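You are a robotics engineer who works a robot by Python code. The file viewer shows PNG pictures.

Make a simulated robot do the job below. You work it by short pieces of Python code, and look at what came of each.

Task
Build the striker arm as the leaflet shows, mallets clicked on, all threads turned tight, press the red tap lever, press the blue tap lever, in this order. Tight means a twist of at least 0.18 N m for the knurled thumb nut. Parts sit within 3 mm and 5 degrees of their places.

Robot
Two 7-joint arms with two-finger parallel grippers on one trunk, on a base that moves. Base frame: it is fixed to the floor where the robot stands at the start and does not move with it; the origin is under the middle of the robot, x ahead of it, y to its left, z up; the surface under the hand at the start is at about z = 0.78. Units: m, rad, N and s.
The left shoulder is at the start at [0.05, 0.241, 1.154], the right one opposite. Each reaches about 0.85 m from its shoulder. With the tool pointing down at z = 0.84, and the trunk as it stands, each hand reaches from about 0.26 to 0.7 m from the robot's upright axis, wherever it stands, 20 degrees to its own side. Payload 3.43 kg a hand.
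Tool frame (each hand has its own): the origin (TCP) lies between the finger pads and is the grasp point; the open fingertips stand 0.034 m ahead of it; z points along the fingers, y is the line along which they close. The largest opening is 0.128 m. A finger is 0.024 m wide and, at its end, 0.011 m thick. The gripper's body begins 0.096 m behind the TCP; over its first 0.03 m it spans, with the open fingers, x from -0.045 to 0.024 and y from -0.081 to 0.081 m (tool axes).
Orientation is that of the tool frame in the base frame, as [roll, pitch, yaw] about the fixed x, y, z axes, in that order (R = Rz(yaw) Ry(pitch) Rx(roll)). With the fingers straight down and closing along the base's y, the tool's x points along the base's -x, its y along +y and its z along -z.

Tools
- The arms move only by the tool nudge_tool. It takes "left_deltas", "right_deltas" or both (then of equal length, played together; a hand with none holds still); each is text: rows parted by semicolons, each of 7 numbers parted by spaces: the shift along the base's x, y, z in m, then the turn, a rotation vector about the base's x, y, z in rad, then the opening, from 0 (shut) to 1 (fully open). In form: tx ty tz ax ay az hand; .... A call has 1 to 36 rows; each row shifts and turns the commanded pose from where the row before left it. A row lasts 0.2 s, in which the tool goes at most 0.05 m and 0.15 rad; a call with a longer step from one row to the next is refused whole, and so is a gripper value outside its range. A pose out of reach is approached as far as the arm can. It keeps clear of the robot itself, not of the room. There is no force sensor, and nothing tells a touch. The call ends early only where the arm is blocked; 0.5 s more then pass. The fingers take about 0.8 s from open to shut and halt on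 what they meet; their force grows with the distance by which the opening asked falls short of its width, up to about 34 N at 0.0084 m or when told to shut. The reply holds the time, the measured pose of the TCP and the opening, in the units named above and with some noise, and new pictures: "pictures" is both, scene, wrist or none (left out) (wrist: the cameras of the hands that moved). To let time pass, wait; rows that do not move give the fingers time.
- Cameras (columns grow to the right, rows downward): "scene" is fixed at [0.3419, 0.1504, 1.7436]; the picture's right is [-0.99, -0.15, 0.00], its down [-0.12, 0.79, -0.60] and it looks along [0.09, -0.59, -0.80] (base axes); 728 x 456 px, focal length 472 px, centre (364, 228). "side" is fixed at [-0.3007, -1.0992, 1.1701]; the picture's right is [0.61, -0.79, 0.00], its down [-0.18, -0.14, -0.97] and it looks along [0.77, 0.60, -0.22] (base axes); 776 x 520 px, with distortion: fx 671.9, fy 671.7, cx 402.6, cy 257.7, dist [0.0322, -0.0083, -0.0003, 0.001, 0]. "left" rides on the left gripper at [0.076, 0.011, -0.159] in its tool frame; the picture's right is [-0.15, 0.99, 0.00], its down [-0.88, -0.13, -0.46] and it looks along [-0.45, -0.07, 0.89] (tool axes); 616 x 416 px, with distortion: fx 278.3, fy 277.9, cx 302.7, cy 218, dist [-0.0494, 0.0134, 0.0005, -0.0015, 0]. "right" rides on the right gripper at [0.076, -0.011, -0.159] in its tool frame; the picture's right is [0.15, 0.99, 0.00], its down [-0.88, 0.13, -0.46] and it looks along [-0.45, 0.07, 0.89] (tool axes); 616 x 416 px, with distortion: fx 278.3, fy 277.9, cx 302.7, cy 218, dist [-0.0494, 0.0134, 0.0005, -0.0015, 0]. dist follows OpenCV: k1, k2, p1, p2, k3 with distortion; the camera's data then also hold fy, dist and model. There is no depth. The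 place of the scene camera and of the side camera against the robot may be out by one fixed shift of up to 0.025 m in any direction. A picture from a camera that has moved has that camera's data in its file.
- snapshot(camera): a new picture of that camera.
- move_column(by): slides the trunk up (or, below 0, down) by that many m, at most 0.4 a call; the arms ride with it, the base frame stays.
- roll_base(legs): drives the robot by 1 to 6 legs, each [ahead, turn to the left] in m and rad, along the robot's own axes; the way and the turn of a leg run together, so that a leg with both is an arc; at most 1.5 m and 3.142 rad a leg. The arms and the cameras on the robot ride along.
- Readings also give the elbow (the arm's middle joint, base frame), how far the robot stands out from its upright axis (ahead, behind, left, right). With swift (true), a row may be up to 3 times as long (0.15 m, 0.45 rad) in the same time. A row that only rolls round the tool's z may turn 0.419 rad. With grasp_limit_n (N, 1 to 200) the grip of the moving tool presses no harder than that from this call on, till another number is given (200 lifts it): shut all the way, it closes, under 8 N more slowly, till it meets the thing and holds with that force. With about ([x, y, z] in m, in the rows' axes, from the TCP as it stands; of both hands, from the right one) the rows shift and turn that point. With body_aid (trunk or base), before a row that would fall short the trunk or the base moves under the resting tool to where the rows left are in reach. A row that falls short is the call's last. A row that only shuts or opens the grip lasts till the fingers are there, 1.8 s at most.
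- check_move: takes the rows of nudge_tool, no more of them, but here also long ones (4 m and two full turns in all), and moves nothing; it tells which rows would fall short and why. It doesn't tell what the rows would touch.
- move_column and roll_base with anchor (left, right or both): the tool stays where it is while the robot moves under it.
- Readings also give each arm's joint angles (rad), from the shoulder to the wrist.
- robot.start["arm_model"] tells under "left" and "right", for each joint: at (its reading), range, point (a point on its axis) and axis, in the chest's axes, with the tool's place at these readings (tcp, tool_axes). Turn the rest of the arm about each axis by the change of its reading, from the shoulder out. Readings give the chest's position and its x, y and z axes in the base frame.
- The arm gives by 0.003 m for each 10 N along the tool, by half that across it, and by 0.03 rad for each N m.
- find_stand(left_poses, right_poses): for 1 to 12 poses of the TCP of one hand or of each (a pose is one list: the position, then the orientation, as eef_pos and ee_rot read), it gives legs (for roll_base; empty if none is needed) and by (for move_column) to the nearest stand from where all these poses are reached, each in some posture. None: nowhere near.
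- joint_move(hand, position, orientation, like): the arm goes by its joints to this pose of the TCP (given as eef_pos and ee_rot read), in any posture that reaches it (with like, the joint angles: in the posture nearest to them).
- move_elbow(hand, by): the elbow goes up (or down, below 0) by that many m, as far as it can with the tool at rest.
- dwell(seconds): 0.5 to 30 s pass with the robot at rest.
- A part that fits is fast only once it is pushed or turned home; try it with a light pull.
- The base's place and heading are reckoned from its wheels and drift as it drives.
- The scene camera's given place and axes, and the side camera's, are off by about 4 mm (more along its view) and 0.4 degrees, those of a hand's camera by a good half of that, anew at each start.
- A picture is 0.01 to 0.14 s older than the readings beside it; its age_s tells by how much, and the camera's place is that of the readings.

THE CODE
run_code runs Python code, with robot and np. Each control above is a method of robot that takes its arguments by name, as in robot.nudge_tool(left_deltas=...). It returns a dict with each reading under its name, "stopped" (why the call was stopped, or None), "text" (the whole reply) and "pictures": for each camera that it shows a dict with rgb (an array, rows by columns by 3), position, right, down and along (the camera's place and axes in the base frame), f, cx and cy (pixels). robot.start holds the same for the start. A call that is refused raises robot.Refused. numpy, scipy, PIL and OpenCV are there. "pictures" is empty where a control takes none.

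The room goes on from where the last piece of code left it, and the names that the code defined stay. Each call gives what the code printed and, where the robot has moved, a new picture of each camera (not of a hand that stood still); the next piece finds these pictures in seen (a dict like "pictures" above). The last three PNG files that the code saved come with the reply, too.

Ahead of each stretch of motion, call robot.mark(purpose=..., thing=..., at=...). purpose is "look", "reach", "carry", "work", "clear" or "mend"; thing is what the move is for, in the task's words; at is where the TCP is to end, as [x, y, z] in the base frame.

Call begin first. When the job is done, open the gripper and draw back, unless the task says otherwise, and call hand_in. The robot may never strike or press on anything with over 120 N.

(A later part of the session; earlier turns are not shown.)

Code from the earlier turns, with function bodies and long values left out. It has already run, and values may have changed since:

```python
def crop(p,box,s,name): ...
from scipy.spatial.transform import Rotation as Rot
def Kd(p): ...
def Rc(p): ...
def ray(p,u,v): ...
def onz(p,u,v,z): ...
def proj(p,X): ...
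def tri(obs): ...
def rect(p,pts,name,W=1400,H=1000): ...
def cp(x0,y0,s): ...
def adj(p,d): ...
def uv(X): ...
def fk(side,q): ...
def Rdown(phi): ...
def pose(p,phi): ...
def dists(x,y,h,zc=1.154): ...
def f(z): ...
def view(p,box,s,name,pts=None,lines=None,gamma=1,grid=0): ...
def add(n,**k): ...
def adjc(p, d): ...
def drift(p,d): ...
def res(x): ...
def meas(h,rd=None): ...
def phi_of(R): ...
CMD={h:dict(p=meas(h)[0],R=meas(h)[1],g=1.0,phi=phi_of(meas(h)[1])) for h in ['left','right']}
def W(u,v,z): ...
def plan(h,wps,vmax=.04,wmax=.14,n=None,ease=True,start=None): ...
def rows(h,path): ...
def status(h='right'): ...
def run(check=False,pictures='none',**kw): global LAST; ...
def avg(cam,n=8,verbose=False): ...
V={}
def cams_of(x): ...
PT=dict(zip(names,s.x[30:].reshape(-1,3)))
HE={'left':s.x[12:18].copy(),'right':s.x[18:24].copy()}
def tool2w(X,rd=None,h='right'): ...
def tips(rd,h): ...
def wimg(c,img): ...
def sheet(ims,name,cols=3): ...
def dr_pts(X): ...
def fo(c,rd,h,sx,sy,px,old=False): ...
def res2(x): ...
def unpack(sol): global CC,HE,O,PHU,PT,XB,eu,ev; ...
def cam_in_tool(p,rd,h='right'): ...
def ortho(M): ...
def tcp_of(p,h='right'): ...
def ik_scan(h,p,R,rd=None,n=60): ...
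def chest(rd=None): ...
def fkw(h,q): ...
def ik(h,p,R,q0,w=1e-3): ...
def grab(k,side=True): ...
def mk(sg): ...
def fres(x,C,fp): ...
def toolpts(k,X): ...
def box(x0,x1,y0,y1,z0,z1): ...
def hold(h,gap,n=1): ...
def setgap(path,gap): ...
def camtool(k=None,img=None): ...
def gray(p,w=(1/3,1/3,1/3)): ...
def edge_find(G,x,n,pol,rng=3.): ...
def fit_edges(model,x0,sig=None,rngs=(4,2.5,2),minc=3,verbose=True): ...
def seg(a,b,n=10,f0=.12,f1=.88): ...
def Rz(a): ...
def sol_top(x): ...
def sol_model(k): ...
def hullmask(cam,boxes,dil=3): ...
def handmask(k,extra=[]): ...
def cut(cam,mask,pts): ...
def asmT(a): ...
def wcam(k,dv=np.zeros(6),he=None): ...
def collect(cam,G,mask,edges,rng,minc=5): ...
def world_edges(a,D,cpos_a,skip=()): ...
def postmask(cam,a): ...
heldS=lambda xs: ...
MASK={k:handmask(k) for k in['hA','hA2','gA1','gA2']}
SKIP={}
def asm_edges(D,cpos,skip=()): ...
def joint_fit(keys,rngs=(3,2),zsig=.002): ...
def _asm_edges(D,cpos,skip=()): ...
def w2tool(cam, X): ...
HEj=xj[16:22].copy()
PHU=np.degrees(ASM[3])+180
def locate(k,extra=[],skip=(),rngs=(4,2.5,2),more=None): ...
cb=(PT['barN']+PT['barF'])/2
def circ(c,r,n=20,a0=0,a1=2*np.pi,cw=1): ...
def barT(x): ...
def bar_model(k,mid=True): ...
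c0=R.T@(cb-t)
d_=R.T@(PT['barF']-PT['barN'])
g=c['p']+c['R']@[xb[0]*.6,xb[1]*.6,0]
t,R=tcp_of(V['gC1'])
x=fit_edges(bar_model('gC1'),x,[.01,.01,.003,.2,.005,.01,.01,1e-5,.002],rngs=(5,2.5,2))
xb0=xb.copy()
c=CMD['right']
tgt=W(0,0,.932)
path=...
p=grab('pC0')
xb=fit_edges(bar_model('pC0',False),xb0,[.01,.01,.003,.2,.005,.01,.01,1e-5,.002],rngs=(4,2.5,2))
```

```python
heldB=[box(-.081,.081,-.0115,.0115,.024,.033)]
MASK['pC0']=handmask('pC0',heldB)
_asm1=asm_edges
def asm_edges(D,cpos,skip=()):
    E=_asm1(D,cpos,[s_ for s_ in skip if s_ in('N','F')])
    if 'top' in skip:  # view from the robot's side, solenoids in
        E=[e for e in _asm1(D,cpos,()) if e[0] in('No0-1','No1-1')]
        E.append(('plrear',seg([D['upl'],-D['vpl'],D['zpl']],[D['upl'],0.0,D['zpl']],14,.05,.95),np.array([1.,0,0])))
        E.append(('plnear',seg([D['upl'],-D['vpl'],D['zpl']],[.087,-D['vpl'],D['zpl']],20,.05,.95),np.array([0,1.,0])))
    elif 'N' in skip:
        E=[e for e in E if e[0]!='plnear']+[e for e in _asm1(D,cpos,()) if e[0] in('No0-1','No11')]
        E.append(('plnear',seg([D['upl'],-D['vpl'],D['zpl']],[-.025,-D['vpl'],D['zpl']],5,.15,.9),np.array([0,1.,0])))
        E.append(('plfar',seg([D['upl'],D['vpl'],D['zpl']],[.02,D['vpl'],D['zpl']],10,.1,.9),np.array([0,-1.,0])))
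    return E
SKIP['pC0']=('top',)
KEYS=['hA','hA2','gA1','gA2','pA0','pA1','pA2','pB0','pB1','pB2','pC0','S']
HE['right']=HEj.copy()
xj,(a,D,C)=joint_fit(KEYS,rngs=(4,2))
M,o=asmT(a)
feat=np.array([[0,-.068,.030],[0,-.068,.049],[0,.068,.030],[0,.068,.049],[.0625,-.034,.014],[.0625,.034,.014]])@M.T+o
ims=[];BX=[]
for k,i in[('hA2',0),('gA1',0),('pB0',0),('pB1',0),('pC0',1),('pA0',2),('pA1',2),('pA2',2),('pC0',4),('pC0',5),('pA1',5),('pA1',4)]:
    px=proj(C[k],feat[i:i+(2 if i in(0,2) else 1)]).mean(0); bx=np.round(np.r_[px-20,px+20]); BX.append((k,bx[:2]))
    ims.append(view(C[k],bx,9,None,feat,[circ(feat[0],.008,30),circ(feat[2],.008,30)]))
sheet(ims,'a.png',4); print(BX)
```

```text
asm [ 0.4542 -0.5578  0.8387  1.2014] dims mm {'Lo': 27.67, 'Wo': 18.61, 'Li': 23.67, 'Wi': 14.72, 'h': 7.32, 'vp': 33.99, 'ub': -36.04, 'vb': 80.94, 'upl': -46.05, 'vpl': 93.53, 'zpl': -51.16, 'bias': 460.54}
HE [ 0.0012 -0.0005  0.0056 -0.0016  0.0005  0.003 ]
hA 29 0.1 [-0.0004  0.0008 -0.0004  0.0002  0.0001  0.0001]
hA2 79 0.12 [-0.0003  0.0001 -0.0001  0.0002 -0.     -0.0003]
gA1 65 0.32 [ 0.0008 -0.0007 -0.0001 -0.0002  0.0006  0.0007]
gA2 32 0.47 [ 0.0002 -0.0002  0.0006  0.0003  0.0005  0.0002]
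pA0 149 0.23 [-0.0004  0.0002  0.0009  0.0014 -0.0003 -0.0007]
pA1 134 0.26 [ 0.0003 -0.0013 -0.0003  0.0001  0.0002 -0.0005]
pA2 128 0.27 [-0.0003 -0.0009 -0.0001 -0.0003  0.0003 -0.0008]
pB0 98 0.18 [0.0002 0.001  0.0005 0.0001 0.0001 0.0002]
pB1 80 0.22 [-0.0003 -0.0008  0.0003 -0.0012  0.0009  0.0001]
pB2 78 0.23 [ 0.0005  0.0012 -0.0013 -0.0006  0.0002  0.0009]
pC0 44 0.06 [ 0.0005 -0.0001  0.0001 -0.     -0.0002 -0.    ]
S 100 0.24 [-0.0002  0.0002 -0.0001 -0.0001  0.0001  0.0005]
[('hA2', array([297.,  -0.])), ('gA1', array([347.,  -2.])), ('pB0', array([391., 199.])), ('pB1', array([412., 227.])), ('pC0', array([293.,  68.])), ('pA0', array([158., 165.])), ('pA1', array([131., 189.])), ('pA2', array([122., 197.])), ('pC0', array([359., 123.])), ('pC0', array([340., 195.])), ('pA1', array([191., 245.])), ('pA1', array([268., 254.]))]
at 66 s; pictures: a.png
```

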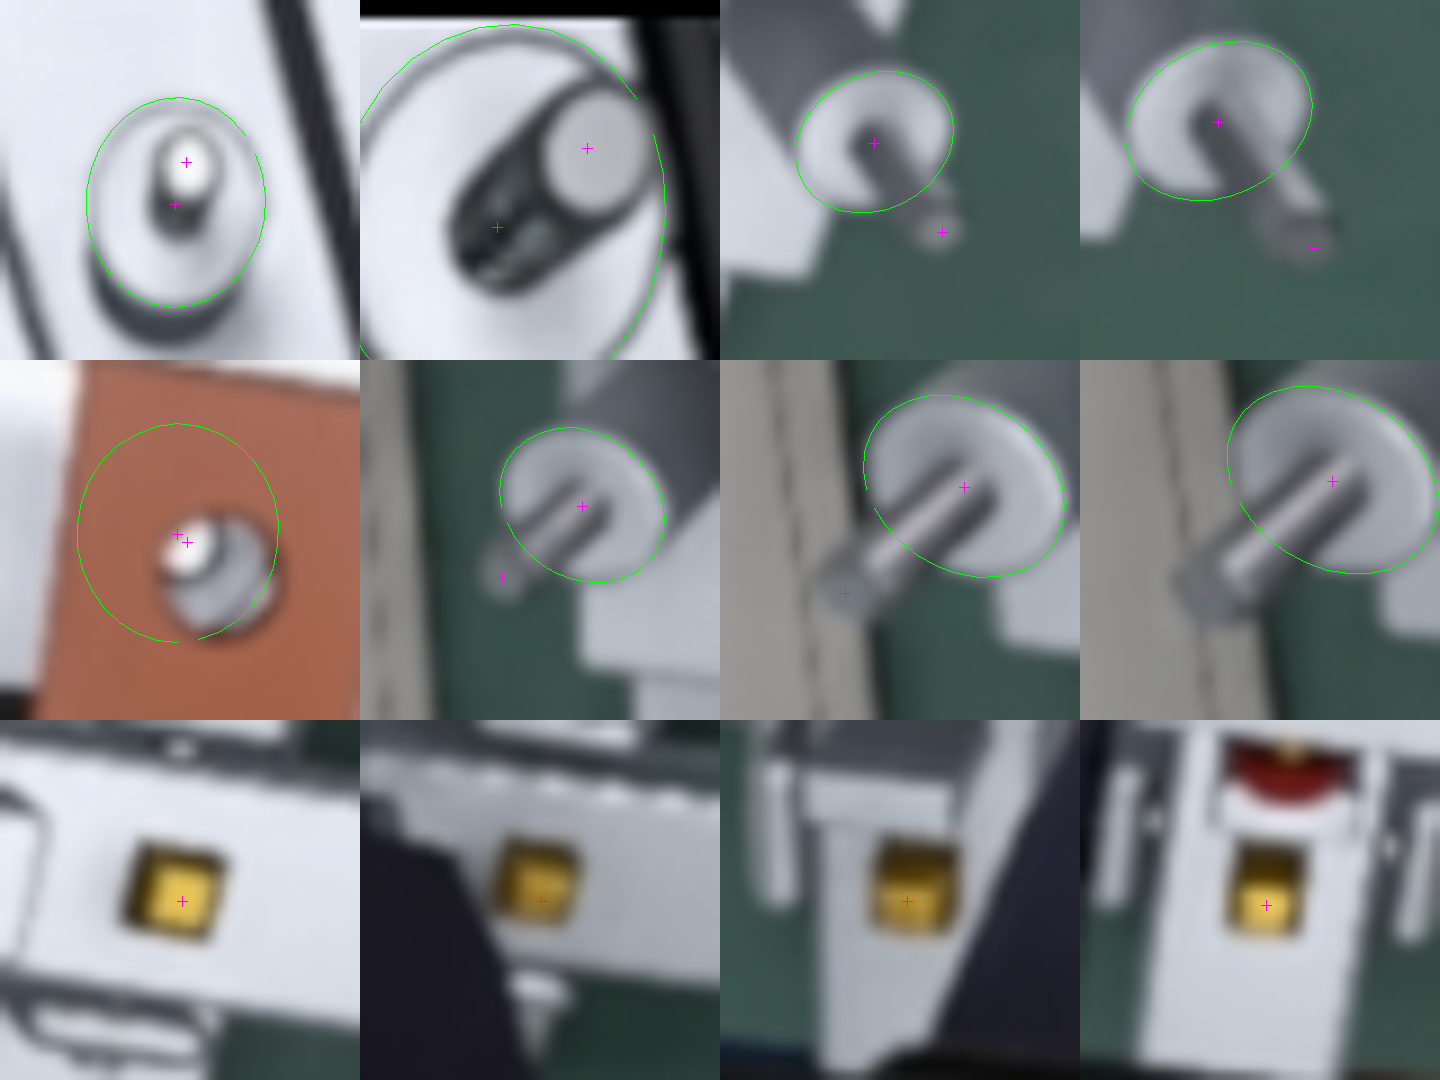

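```python
ASM=a.copy(); DIM=D.copy(); CS=C['S']; HEj=xj[16:22].copy(); HE['right']=HEj.copy()
O=np.r_[ASM[:2],0]; M,o=asmT(ASM); eu,ev=M[:,0],M[:,1]; PHU=np.degrees(ASM[3])+180
def A(u,v,z): return o+M@[u,v,z]
xb0=fit_edges(bar_model('gC2',False),xb0,[.01,.01,.003,.2,.005,.01,.01,1e-5,.002],rngs=(2.5,2)); print(xb0)
holes=np.array([[.068,0,.008],[-.068,0,.008]])@barT(xb0).T+xb0[:3]; print('holes (bottom)',holes)
def bar_err(cam):
    st=w2tool(cam,[A(0,-.068,.048),A(0,.068,.048)]); zc=(w2tool(cam,A(0,0,-1))-w2tool(cam,A(0,0,0)))[0]
    e=st-holes; e=e-np.outer(e[:,2],zc/zc[2]); print('studs',st,'lateral err mm',e[:,:2]*1e3,'gap',(st-holes)[:,2]); return e.mean(0),(e[0,1]-e[1,1])/.136,(st-holes)[:,2].min()
e,dy,gz=bar_err(C['pC0'])
c=CMD['right']; tgt=c['p']+c['R']@(e*.8); tgt[2]-=gz-.0025
run(right=plan('right',[(tgt,c['phi']-np.degrees(dy)*.7,0)],vmax=.004))
grab('pC1'); cam,E=locate('pC1',heldB,skip=('top',)); e,dy,gz=bar_err(cam)
px=proj(cam,A(0,-.068,.048))[0]
sheet([view(cam,np.r_[px-20,px+20],14,None,np.array([A(0,-.068,.048)]),[circ(A(0,-.068,.048),.0025,30)]),view(V['pC1_side'],(355,285,395,325),14,None,gamma=.7),view(V['pC1_side'],(435,270,475,310),14,None,gamma=.7)],'a.png')
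```

```text
edges (n,mean,sd): [(6, -0.03, 0.06), (6, 0.07, 0.05), (6, 0.04, 0.09), (6, -0.04, 0.11), (6, -0.1, 0.11), (6, 0.09, 0.07), (16, -0.1, 0.12), (16, 0.16, 0.08)]
[ 0.0001  0.      0.0245  0.0011 -0.0053  0.16    0.0224  0.068   0.0034]
holes (bottom) [[ 0.0681  0.0001  0.0329]
 [-0.0679 -0.      0.0322]]
studs [[ 0.0693 -0.0016  0.0457]
 [-0.0667 -0.0021  0.0454]] lateral err mm [[ 1.1882 -1.6801]
 [ 1.1882 -1.9876]] gap [0.0128 0.0132]
!! {"right joints allow a turn about the tool's z of": [1.571, -4.363]}
t 67.5 right pos [ 0.4544 -0.5578  0.9228] uv [0.0001 0.0002 0.9228] err mm [1.5 1.2 1.1] rot err [ 0.0018  0.0004 -0.0024] gap 0.0213 q [1.772, 0.302, -1.833, 1.525, 1.778, -1.381, 1.478] chest [-0.0181, -0.4753, 1.1544]
pC1 cam-tcp minus reading [ 0.89  0.94 -0.83] [0.0004 0.0009 0.0004]
pC1 n 44 sd 0.08 corr [-0.0009 -0.     -0.0001  0.0003  0.0001 -0.0009]
studs [[ 0.0678 -0.0013  0.0353]
 [-0.0682 -0.0008  0.035 ]] lateral err mm [[-0.3302 -1.3495]
 [-0.33   -0.7083]] gap [0.0024 0.0028]
at 68 s; pictures: scene, right, side, a.png
```

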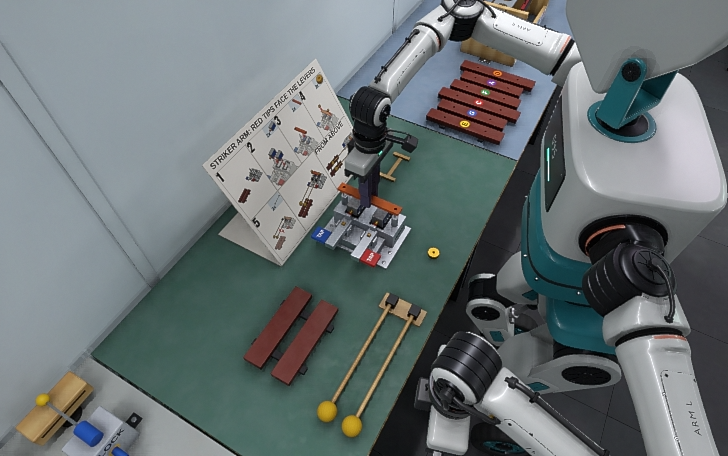

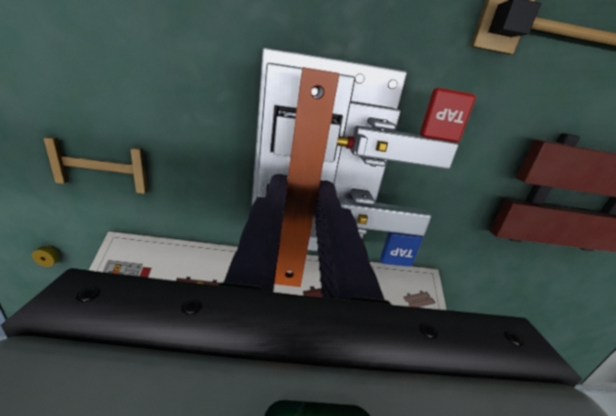

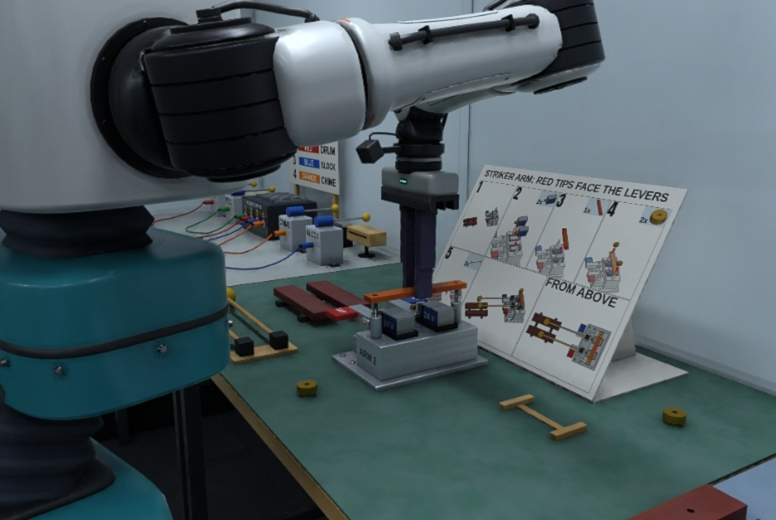

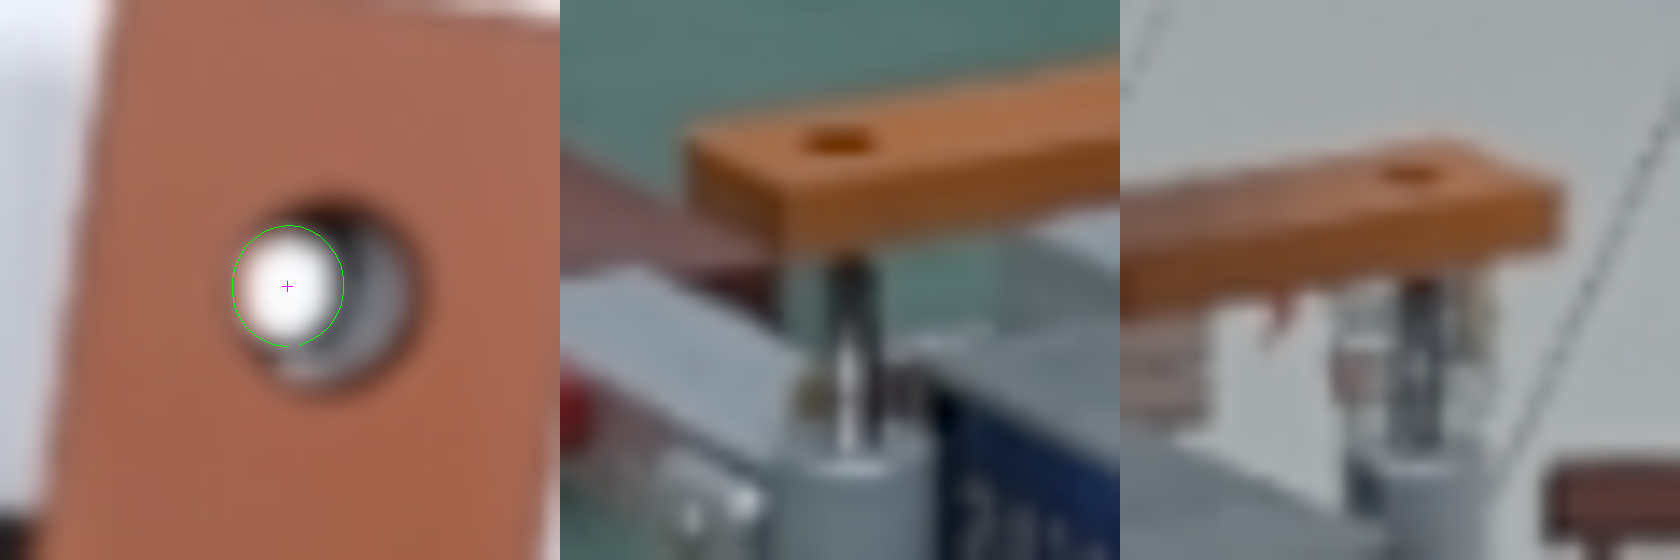

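```python
c=CMD['right']; tgt=c['p']+c['R']@e; tgt[2]=c['p'][2]-.0007
run(right=[(tgt,c['phi']-np.degrees(dy)*.6,0)]*2)
grab('pC2'); cam,E=locate('pC2',heldB,skip=('top',)); e,dy,gz=bar_err(cam)
px=proj(cam,A(0,-.068,.048))[0]
sheet([view(cam,np.r_[px-20,px+20],14,None,np.array([A(0,-.068,.048)]),[circ(A(0,-.068,.048),.0025,30)]),view(V['pC2_side'],(355,285,395,325),14,None,gamma=.7),view(V['pC2_side'],(435,270,475,310),14,None,gamma=.7)],'a.png')
```

```text
!! {"right joints allow a turn about the tool's z of": [1.571, -4.363]}
t 68.1 right pos [ 0.4544 -0.5593  0.9206] uv [-0.0013  0.0008  0.9206] err mm [ 1.6  0.8 -0.4] rot err [ 0.0037 -0.0004 -0.0052] gap 0.0213 q [1.772, 0.309, -1.834, 1.532, 1.777, -1.379, 1.478] chest [-0.0181, -0.4754, 1.1544]
pC2 cam-tcp minus reading [-0.67  0.43 -0.02] [-0.0002  0.0025 -0.0011]
pC2 n 44 sd 0.08 corr [-0.0001  0.0002  0.0001 -0.0002  0.0002  0.0002]
studs [[ 0.0677  0.0006  0.0342]
 [-0.0683  0.0012  0.0338]] lateral err mm [[-0.3768  0.5319]
 [-0.376   1.2181]] gap [0.0013 0.0016]
at 68 s; pictures: scene, side, a.png
```

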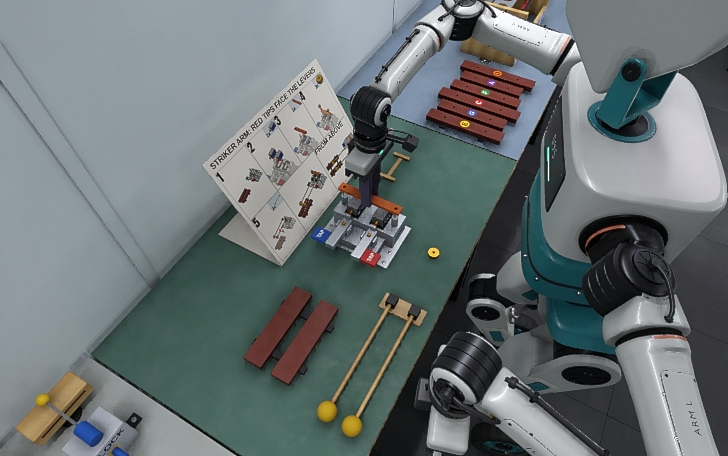

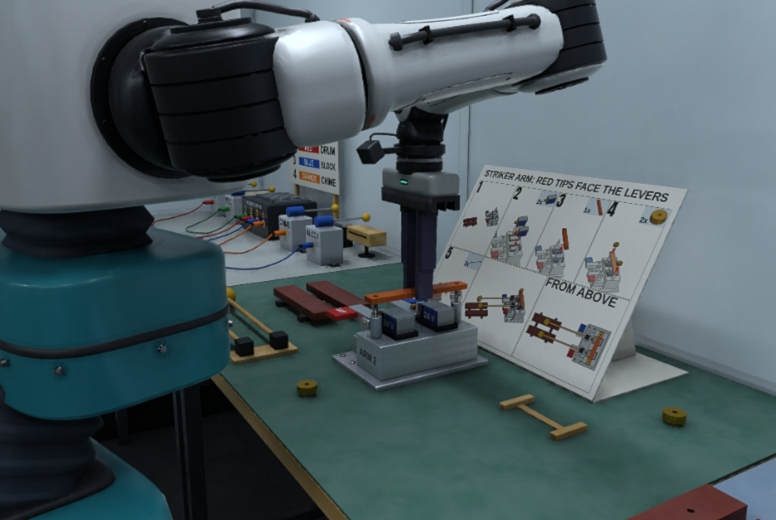

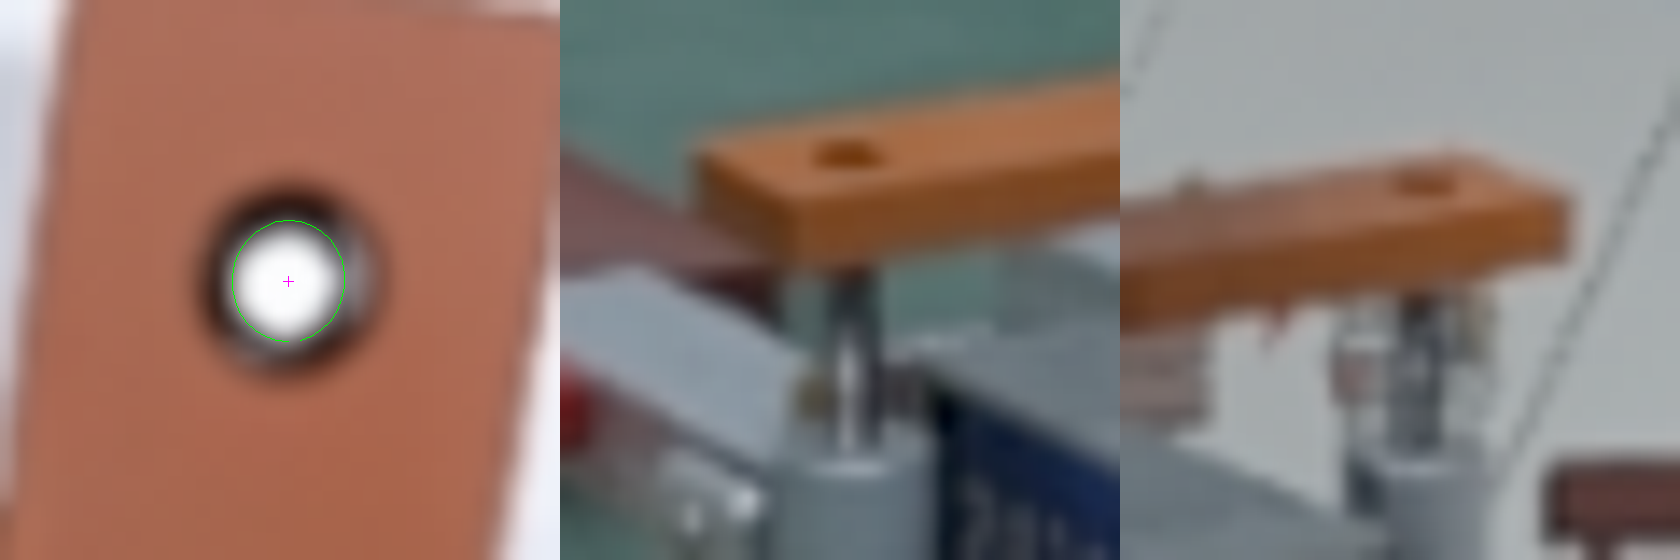

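```python
c=CMD['right']; tgt=c['p']+c['R']@(e*.65); tgt[2]=c['p'][2]; ph=c['phi']-np.degrees(dy)*.9
run(right=[(tgt-[0,0,dz],ph,0) for dz in(.0002,.0012,.0027,.0045)])
grab('pC3'); cam,E=locate('pC3',heldB,skip=('top',)); e,dy,gz=bar_err(cam)
px=proj(cam,A(0,-.068,.048))[0]
sheet([view(cam,np.r_[px-20,px+20],14,None,np.array([A(0,-.068,.048)]),[circ(A(0,-.068,.048),.0025,30)]),view(V['pC3_side'],(355,285,395,325),14,None,gamma=.7),view(V['pC3_side'],(435,270,475,310),14,None,gamma=.7)],'a.png')
view(camtool('pC3'),(250,50,370,300),4.5,'b.png',None,[e_[2] for e_ in bar_model('pC3',False)(xb0)])
```

```text
!! {"right joints allow a turn about the tool's z of": [1.571, -4.363]}
t 69.2 right pos [ 0.4545 -0.559   0.9172] uv [-0.001   0.0007  0.9172] err mm [1.3 0.7 0.7] rot err [ 0.0026  0.0022 -0.0018] gap 0.0213 q [1.763, 0.305, -1.836, 1.527, 1.77, -1.374, 1.468] chest [-0.0181, -0.4754, 1.1544]
pC3 cam-tcp minus reading [0.89 0.87 0.1 ] [-0.0005 -0.0013  0.0013]
pC3 n 44 sd 0.06 corr [-0.0007 -0.0004 -0.0003  0.0003 -0.     -0.0009]
studs [[ 0.0687  0.0008  0.0304]
 [-0.0673  0.      0.0302]] lateral err mm [[0.6053 0.6555]
 [0.6062 0.0793]] gap [-0.0025 -0.002 ]
at 69 s; pictures: scene, right, side, a.png, b.png
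```

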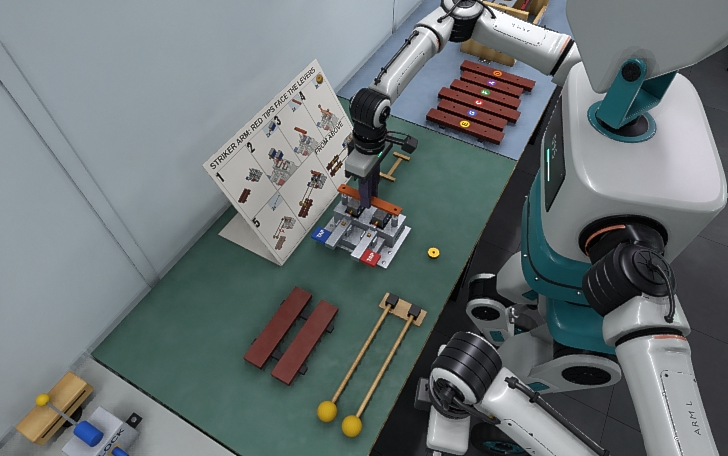

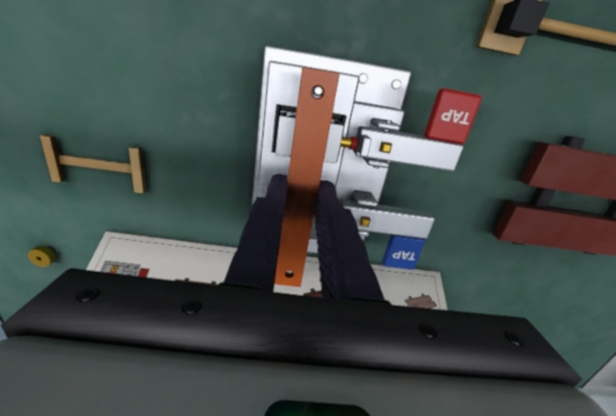

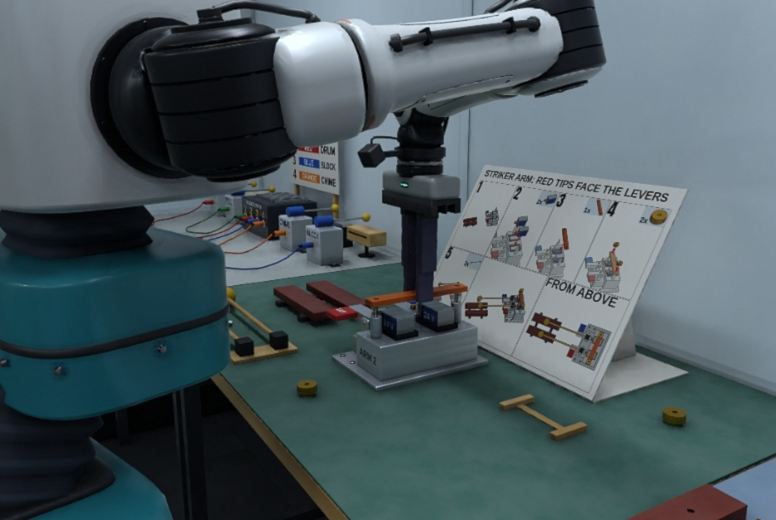

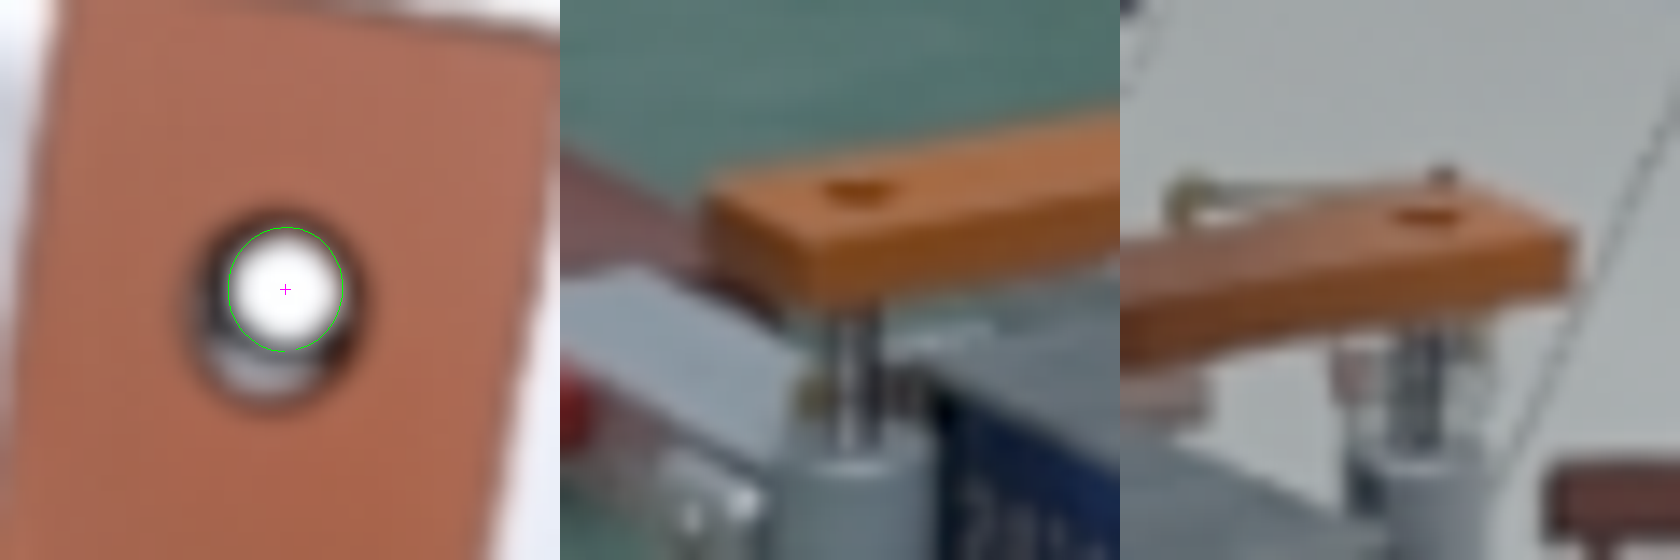

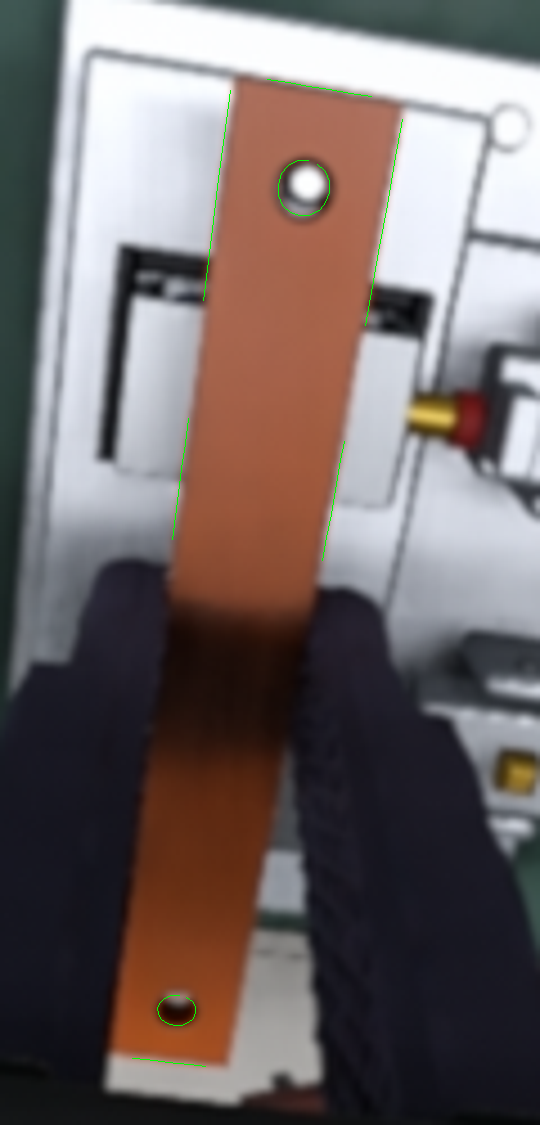

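```python
c=CMD['right']; tgt=c['p']+c['R']@(e*.5); tgt[2]=c['p'][2]-.0165
run(right=plan('right',[(tgt,c['phi'],0)],vmax=.004))
grab('pC4'); cam,E=locate('pC4',heldB,skip=('top',)); e,dy,gz=bar_err(cam)
view(wimg(CS,V['pC4_side']),(350,270,490,360),9,'a.png',gamma=.7)
view(camtool('pC4'),(250,50,370,300),4.5,'b.png',None,[e_[2] for e_ in bar_model('pC4',False)(xb0)])
```

```text
!! {"right joints allow a turn about the tool's z of": [1.571, -4.363]}
t 70.8 right pos [ 0.4545 -0.5601  0.9011] uv [-0.002   0.0011  0.9011] err mm [ 1.5 -0.7  1.1] rot err [ 0.0029  0.0032 -0.0018] gap 0.0213 q [1.735, 0.304, -1.85, 1.529, 1.744, -1.349, 1.475] chest [-0.0181, -0.4753, 1.1544]
pC4 cam-tcp minus reading [-0.52  0.32 -0.58] [ 0.0006 -0.0029  0.0001]
pC4 n 45 sd 0.07 corr [-0.0003  0.0012 -0.0001 -0.0001  0.0001 -0.0004]
studs [[ 0.0678  0.0012  0.0138]
 [-0.0682  0.0005  0.0136]] lateral err mm [[-0.3586  1.0039]
 [-0.3582  0.531 ]] gap [-0.0191 -0.0186]
at 71 s; pictures: scene, right, side, a.png, b.png
```

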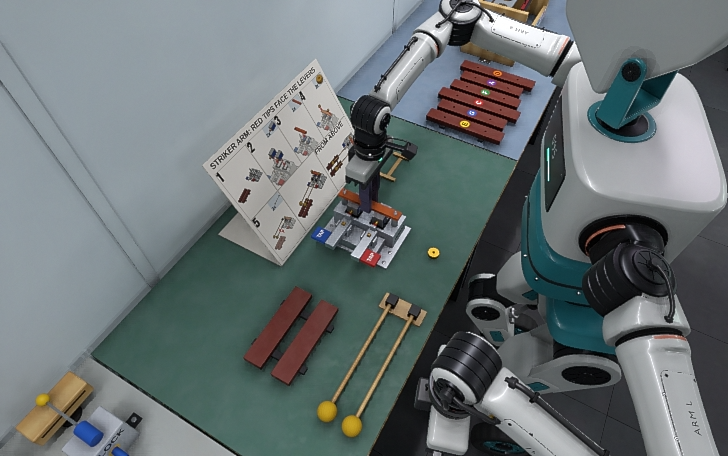

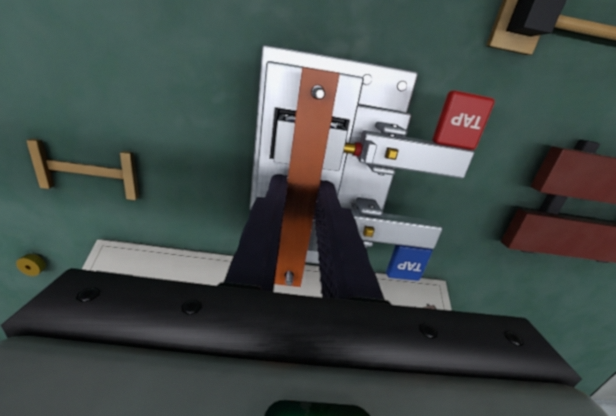

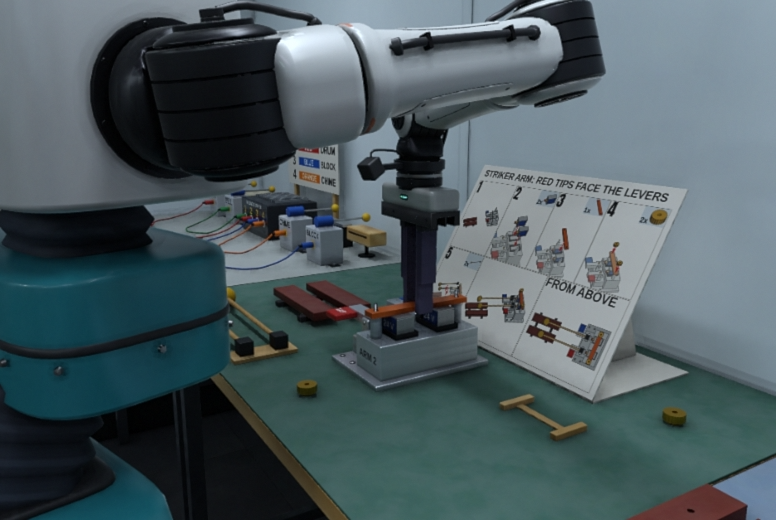

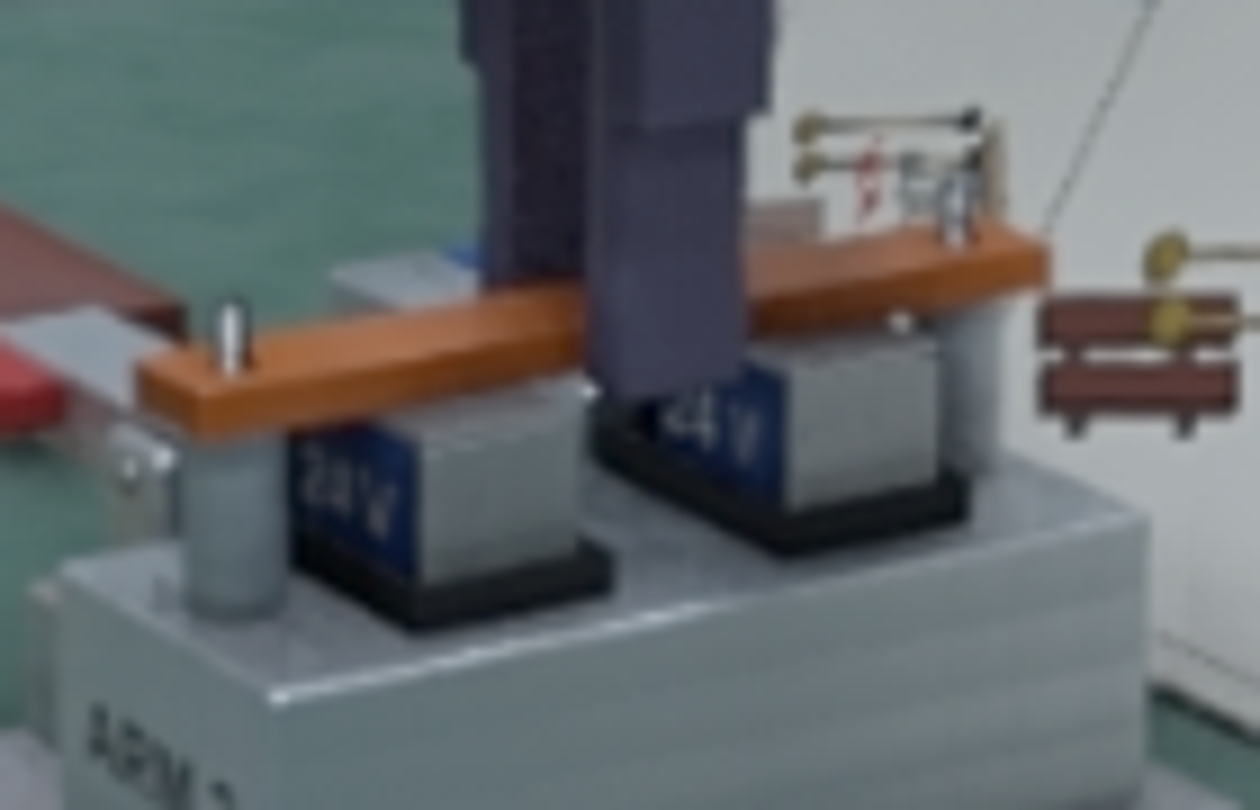

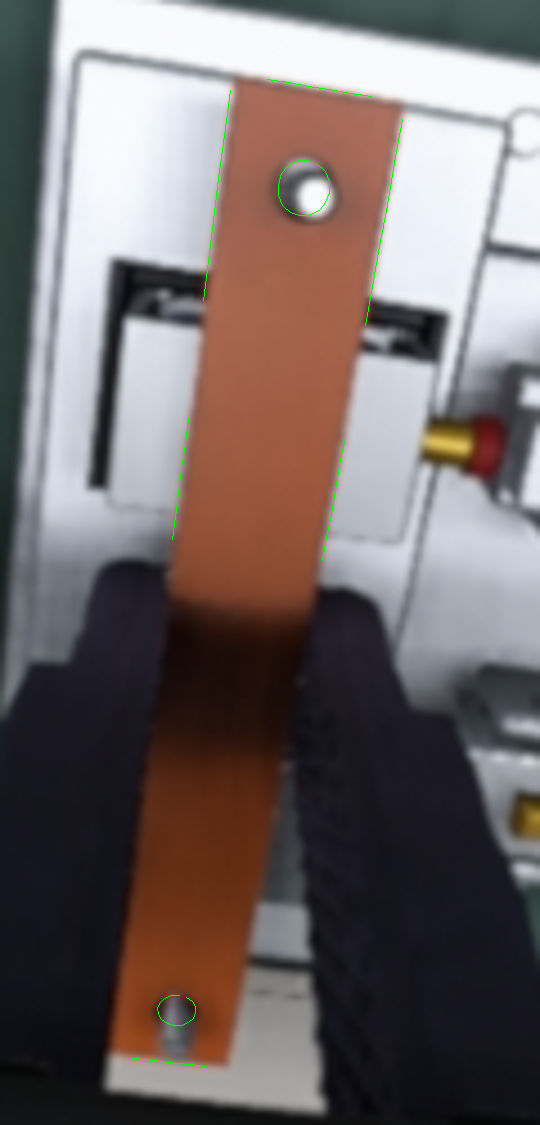

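```python
c=CMD['right']; p0=c['p']+c['R']@[0,.0006,-.0004]
robot.mark(purpose='clear',thing='clamp bar',at=list(map(float,p0+[0,0,.03])))
run(right=[(c['p'],c['phi'],.046/.128)])
grab('pC5'); cam,E=locate('pC5',heldB,skip=('top',)); C['pC5']=cam
def nut_model_w(cams):
    Gs={k:gray(C[k],(.6,.6,-.9)) for k in cams}; G2={k:gray(C[k],(.5,.5,0)) for k in cams}
    def m(x):
        E=[]
        for k in cams:
            E.append((C[k],G2[k],circ(x[:3],x[3],28,cw=-1),1)); E.append((C[k],G2[k],circ(x[:3],x[4],12,cw=1),1))
        return E
    return m
xn=fit_edges(nut_model_w(['hA','hA2','gA1','gA2','pA0','pA1','pB1']),np.r_[PT['nutA'][:2],.794,.013,.0025],None,rngs=(3,2,1.5)); print(xn,uv(xn[:3]))
ims=[]
for k in['hA','gA2','pA1']:
    px=proj(C[k],xn[:3])[0]; ims.append(view(C[k],np.r_[px-30,px+30],8,None,None,[circ(xn[:3],xn[3],40),circ(xn[:3],xn[4],20)]))
px=proj(CS,xn[:3])[0]; ims.append(view(CS,np.r_[px-20,px+20],12,None,None,[circ(xn[:3],xn[3],40),circ(xn[:3]-[0,0,.012],xn[3],40)],gamma=.7))
sheet(ims,'a.png',2)
```

```text
!! {"right joints allow a turn about the tool's z of": [1.571, -4.363]}
t 71.6 right pos [ 0.4545 -0.5601  0.901 ] uv [-0.002   0.0011  0.901 ] err mm [ 1.5 -0.7  1. ] rot err [ 0.0038  0.0028 -0.0018] gap 0.0459 q [1.735, 0.304, -1.848, 1.529, 1.744, -1.349, 1.475] chest [-0.0181, -0.4753, 1.1544]
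pC5 cam-tcp minus reading [-0.42  0.33 -0.57] [-0.0003 -0.0026  0.0001]
pC5 n 45 sd 0.07 corr [-0.0003  0.0012 -0.     -0.0001  0.0002 -0.0002]
  edges (n,mean,sd): [(28, 0.07, 0.19), (12, -0.05, 0.24), (28, 0.1, 0.2), (12, 0.13, 0.14), (28, 0.03, 0.16), (12, -0.27, 0.17), (7, 0.02, 0.76), (4, -0.09, 0.97), (28, -0.02, 0.12), (12, 0.15, 0.15), (28, -0.04, 0.16), (12, 0.09, 0.18), (28, -0.17, 0.22), (12, 0.08, 0.14)]
[ 0.291  -0.4978  0.7937  0.0133  0.0028] [-0.0029 -0.1738  0.7937]
at 72 s; pictures: scene, right, side, a.png
```

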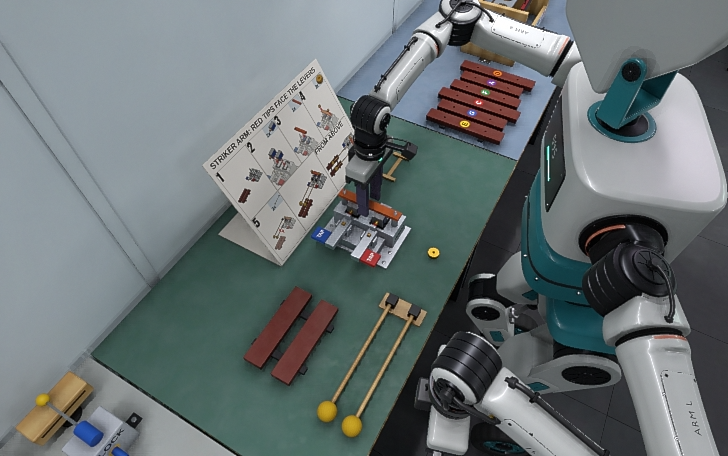

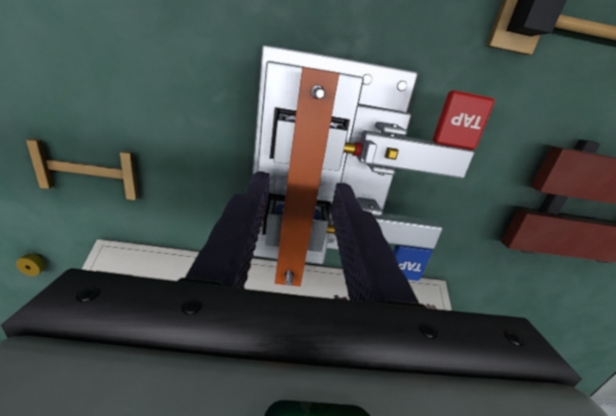

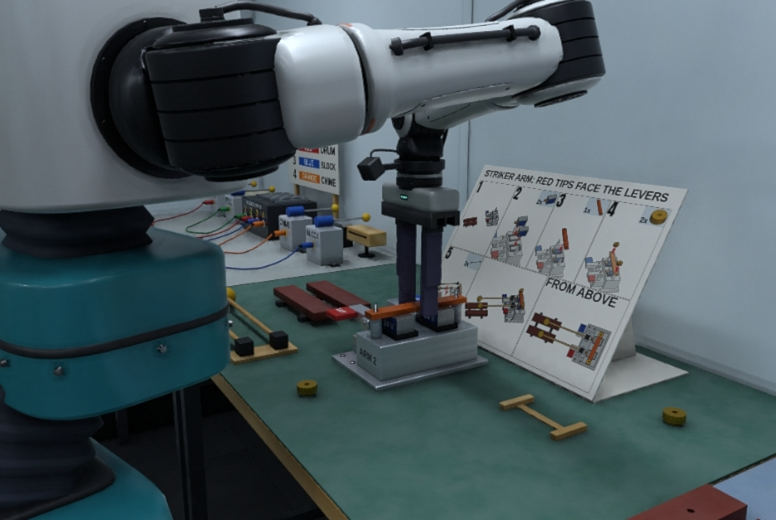

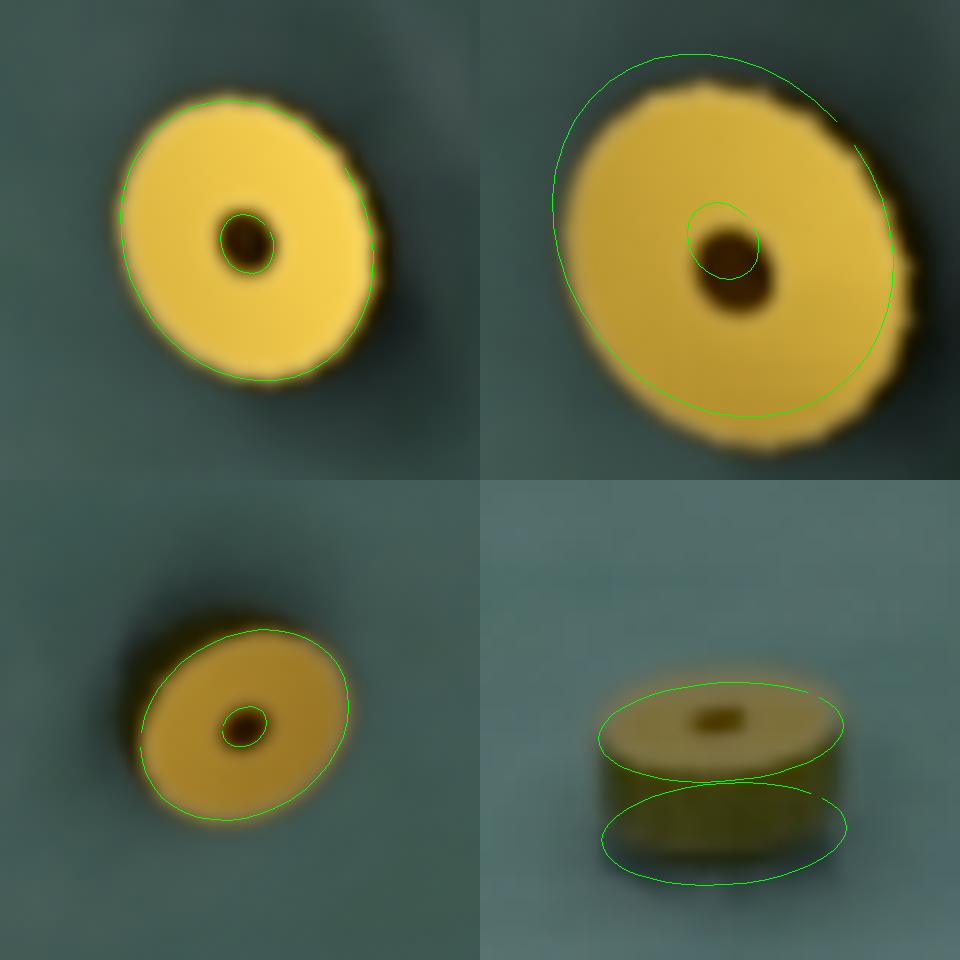

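```python
nA=xn[:3].copy(); c=CMD['right']; p0=c['p'].copy(); hov=nA.copy(); hov[2]=.85
path=plan('right',[(p0+[0,0,.035],c['phi']+4,.046),(W(0,-.06,.955),c['phi']+45,.046),(W(-.003,-.16,.92),c['phi']+105,.046),(hov,295,.046)],vmax=.025)
run(check=True,right=path+[(hov-[0,0,.031],295,.2),(hov+[0,0,.07],330,.2),(W(0,-.068,.94),410,.2),(W(0,-.068,.91),410,.2),(W(0,-.068,.91),300,.2),(W(0,-.068,.91),190,.2),(W(0,-.068,.91),90,.2)])
robot.mark(purpose='reach',thing='knurled thumb nut',at=[float(nA[0]),float(nA[1]),.819])
run(right=path)
grab('gN0')
def nut_model(k,arcs=None):
    cam=camtool(k); G=gray(cam,(.5,.5,0))
    def m(x):
        E=[(cam,G,circ(x[:3],x[3],12,a0,a1),1) for a0,a1 in (arcs or [(0,3.1),(3.2,6.2)])]
        return E+[(cam,G,circ(x[:3],x[4],14,cw=-1),1)]
    return m
t,R=tcp_of(V['gN0']); x=fit_edges(nut_model('gN0'),np.r_[R.T@(nA-t),.0133,.0028],[.01,.01,1e-5,.002,.002],rngs=(5,2.5,2)); print(x,t+R@x[:3])
view(camtool('gN0'),(250,130,360,220),9,'a.png',None,[e_[2] for e_ in nut_model('gN0')(x)])
view(V['gN0_side'],(350,270,490,360),9,'b.png',gamma=.7)
```

```text
27 rows: every row is in reach
!! {"right joints allow a turn about the tool's z of": [3.316, -2.618]}
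t 76.1 right pos [ 0.2918 -0.4957  0.8508] uv [-0.0007 -0.1738  0.8508] err mm [0.8 2.1 0.8] rot err [-0.0015  0.0033  0.0055] gap 0.0459 q [1.63, 0.206, -1.845, 2.007, 1.517, -1.309, -0.286] chest [-0.0182, -0.4756, 1.1535]
gN0 cam-tcp minus reading [ 0.02 -0.47 -0.4 ] [ 0.0003  0.0008 -0.0017]
  edges (n,mean,sd): [(12, 0.04, 0.18), (12, -0.13, 0.39), (14, -0.0, 0.14)]
[0.002  0.0013 0.0567 0.013  0.003 ] [ 0.2913 -0.4986  0.7937]
at 76 s; pictures: scene, right, side, a.png, b.png
```

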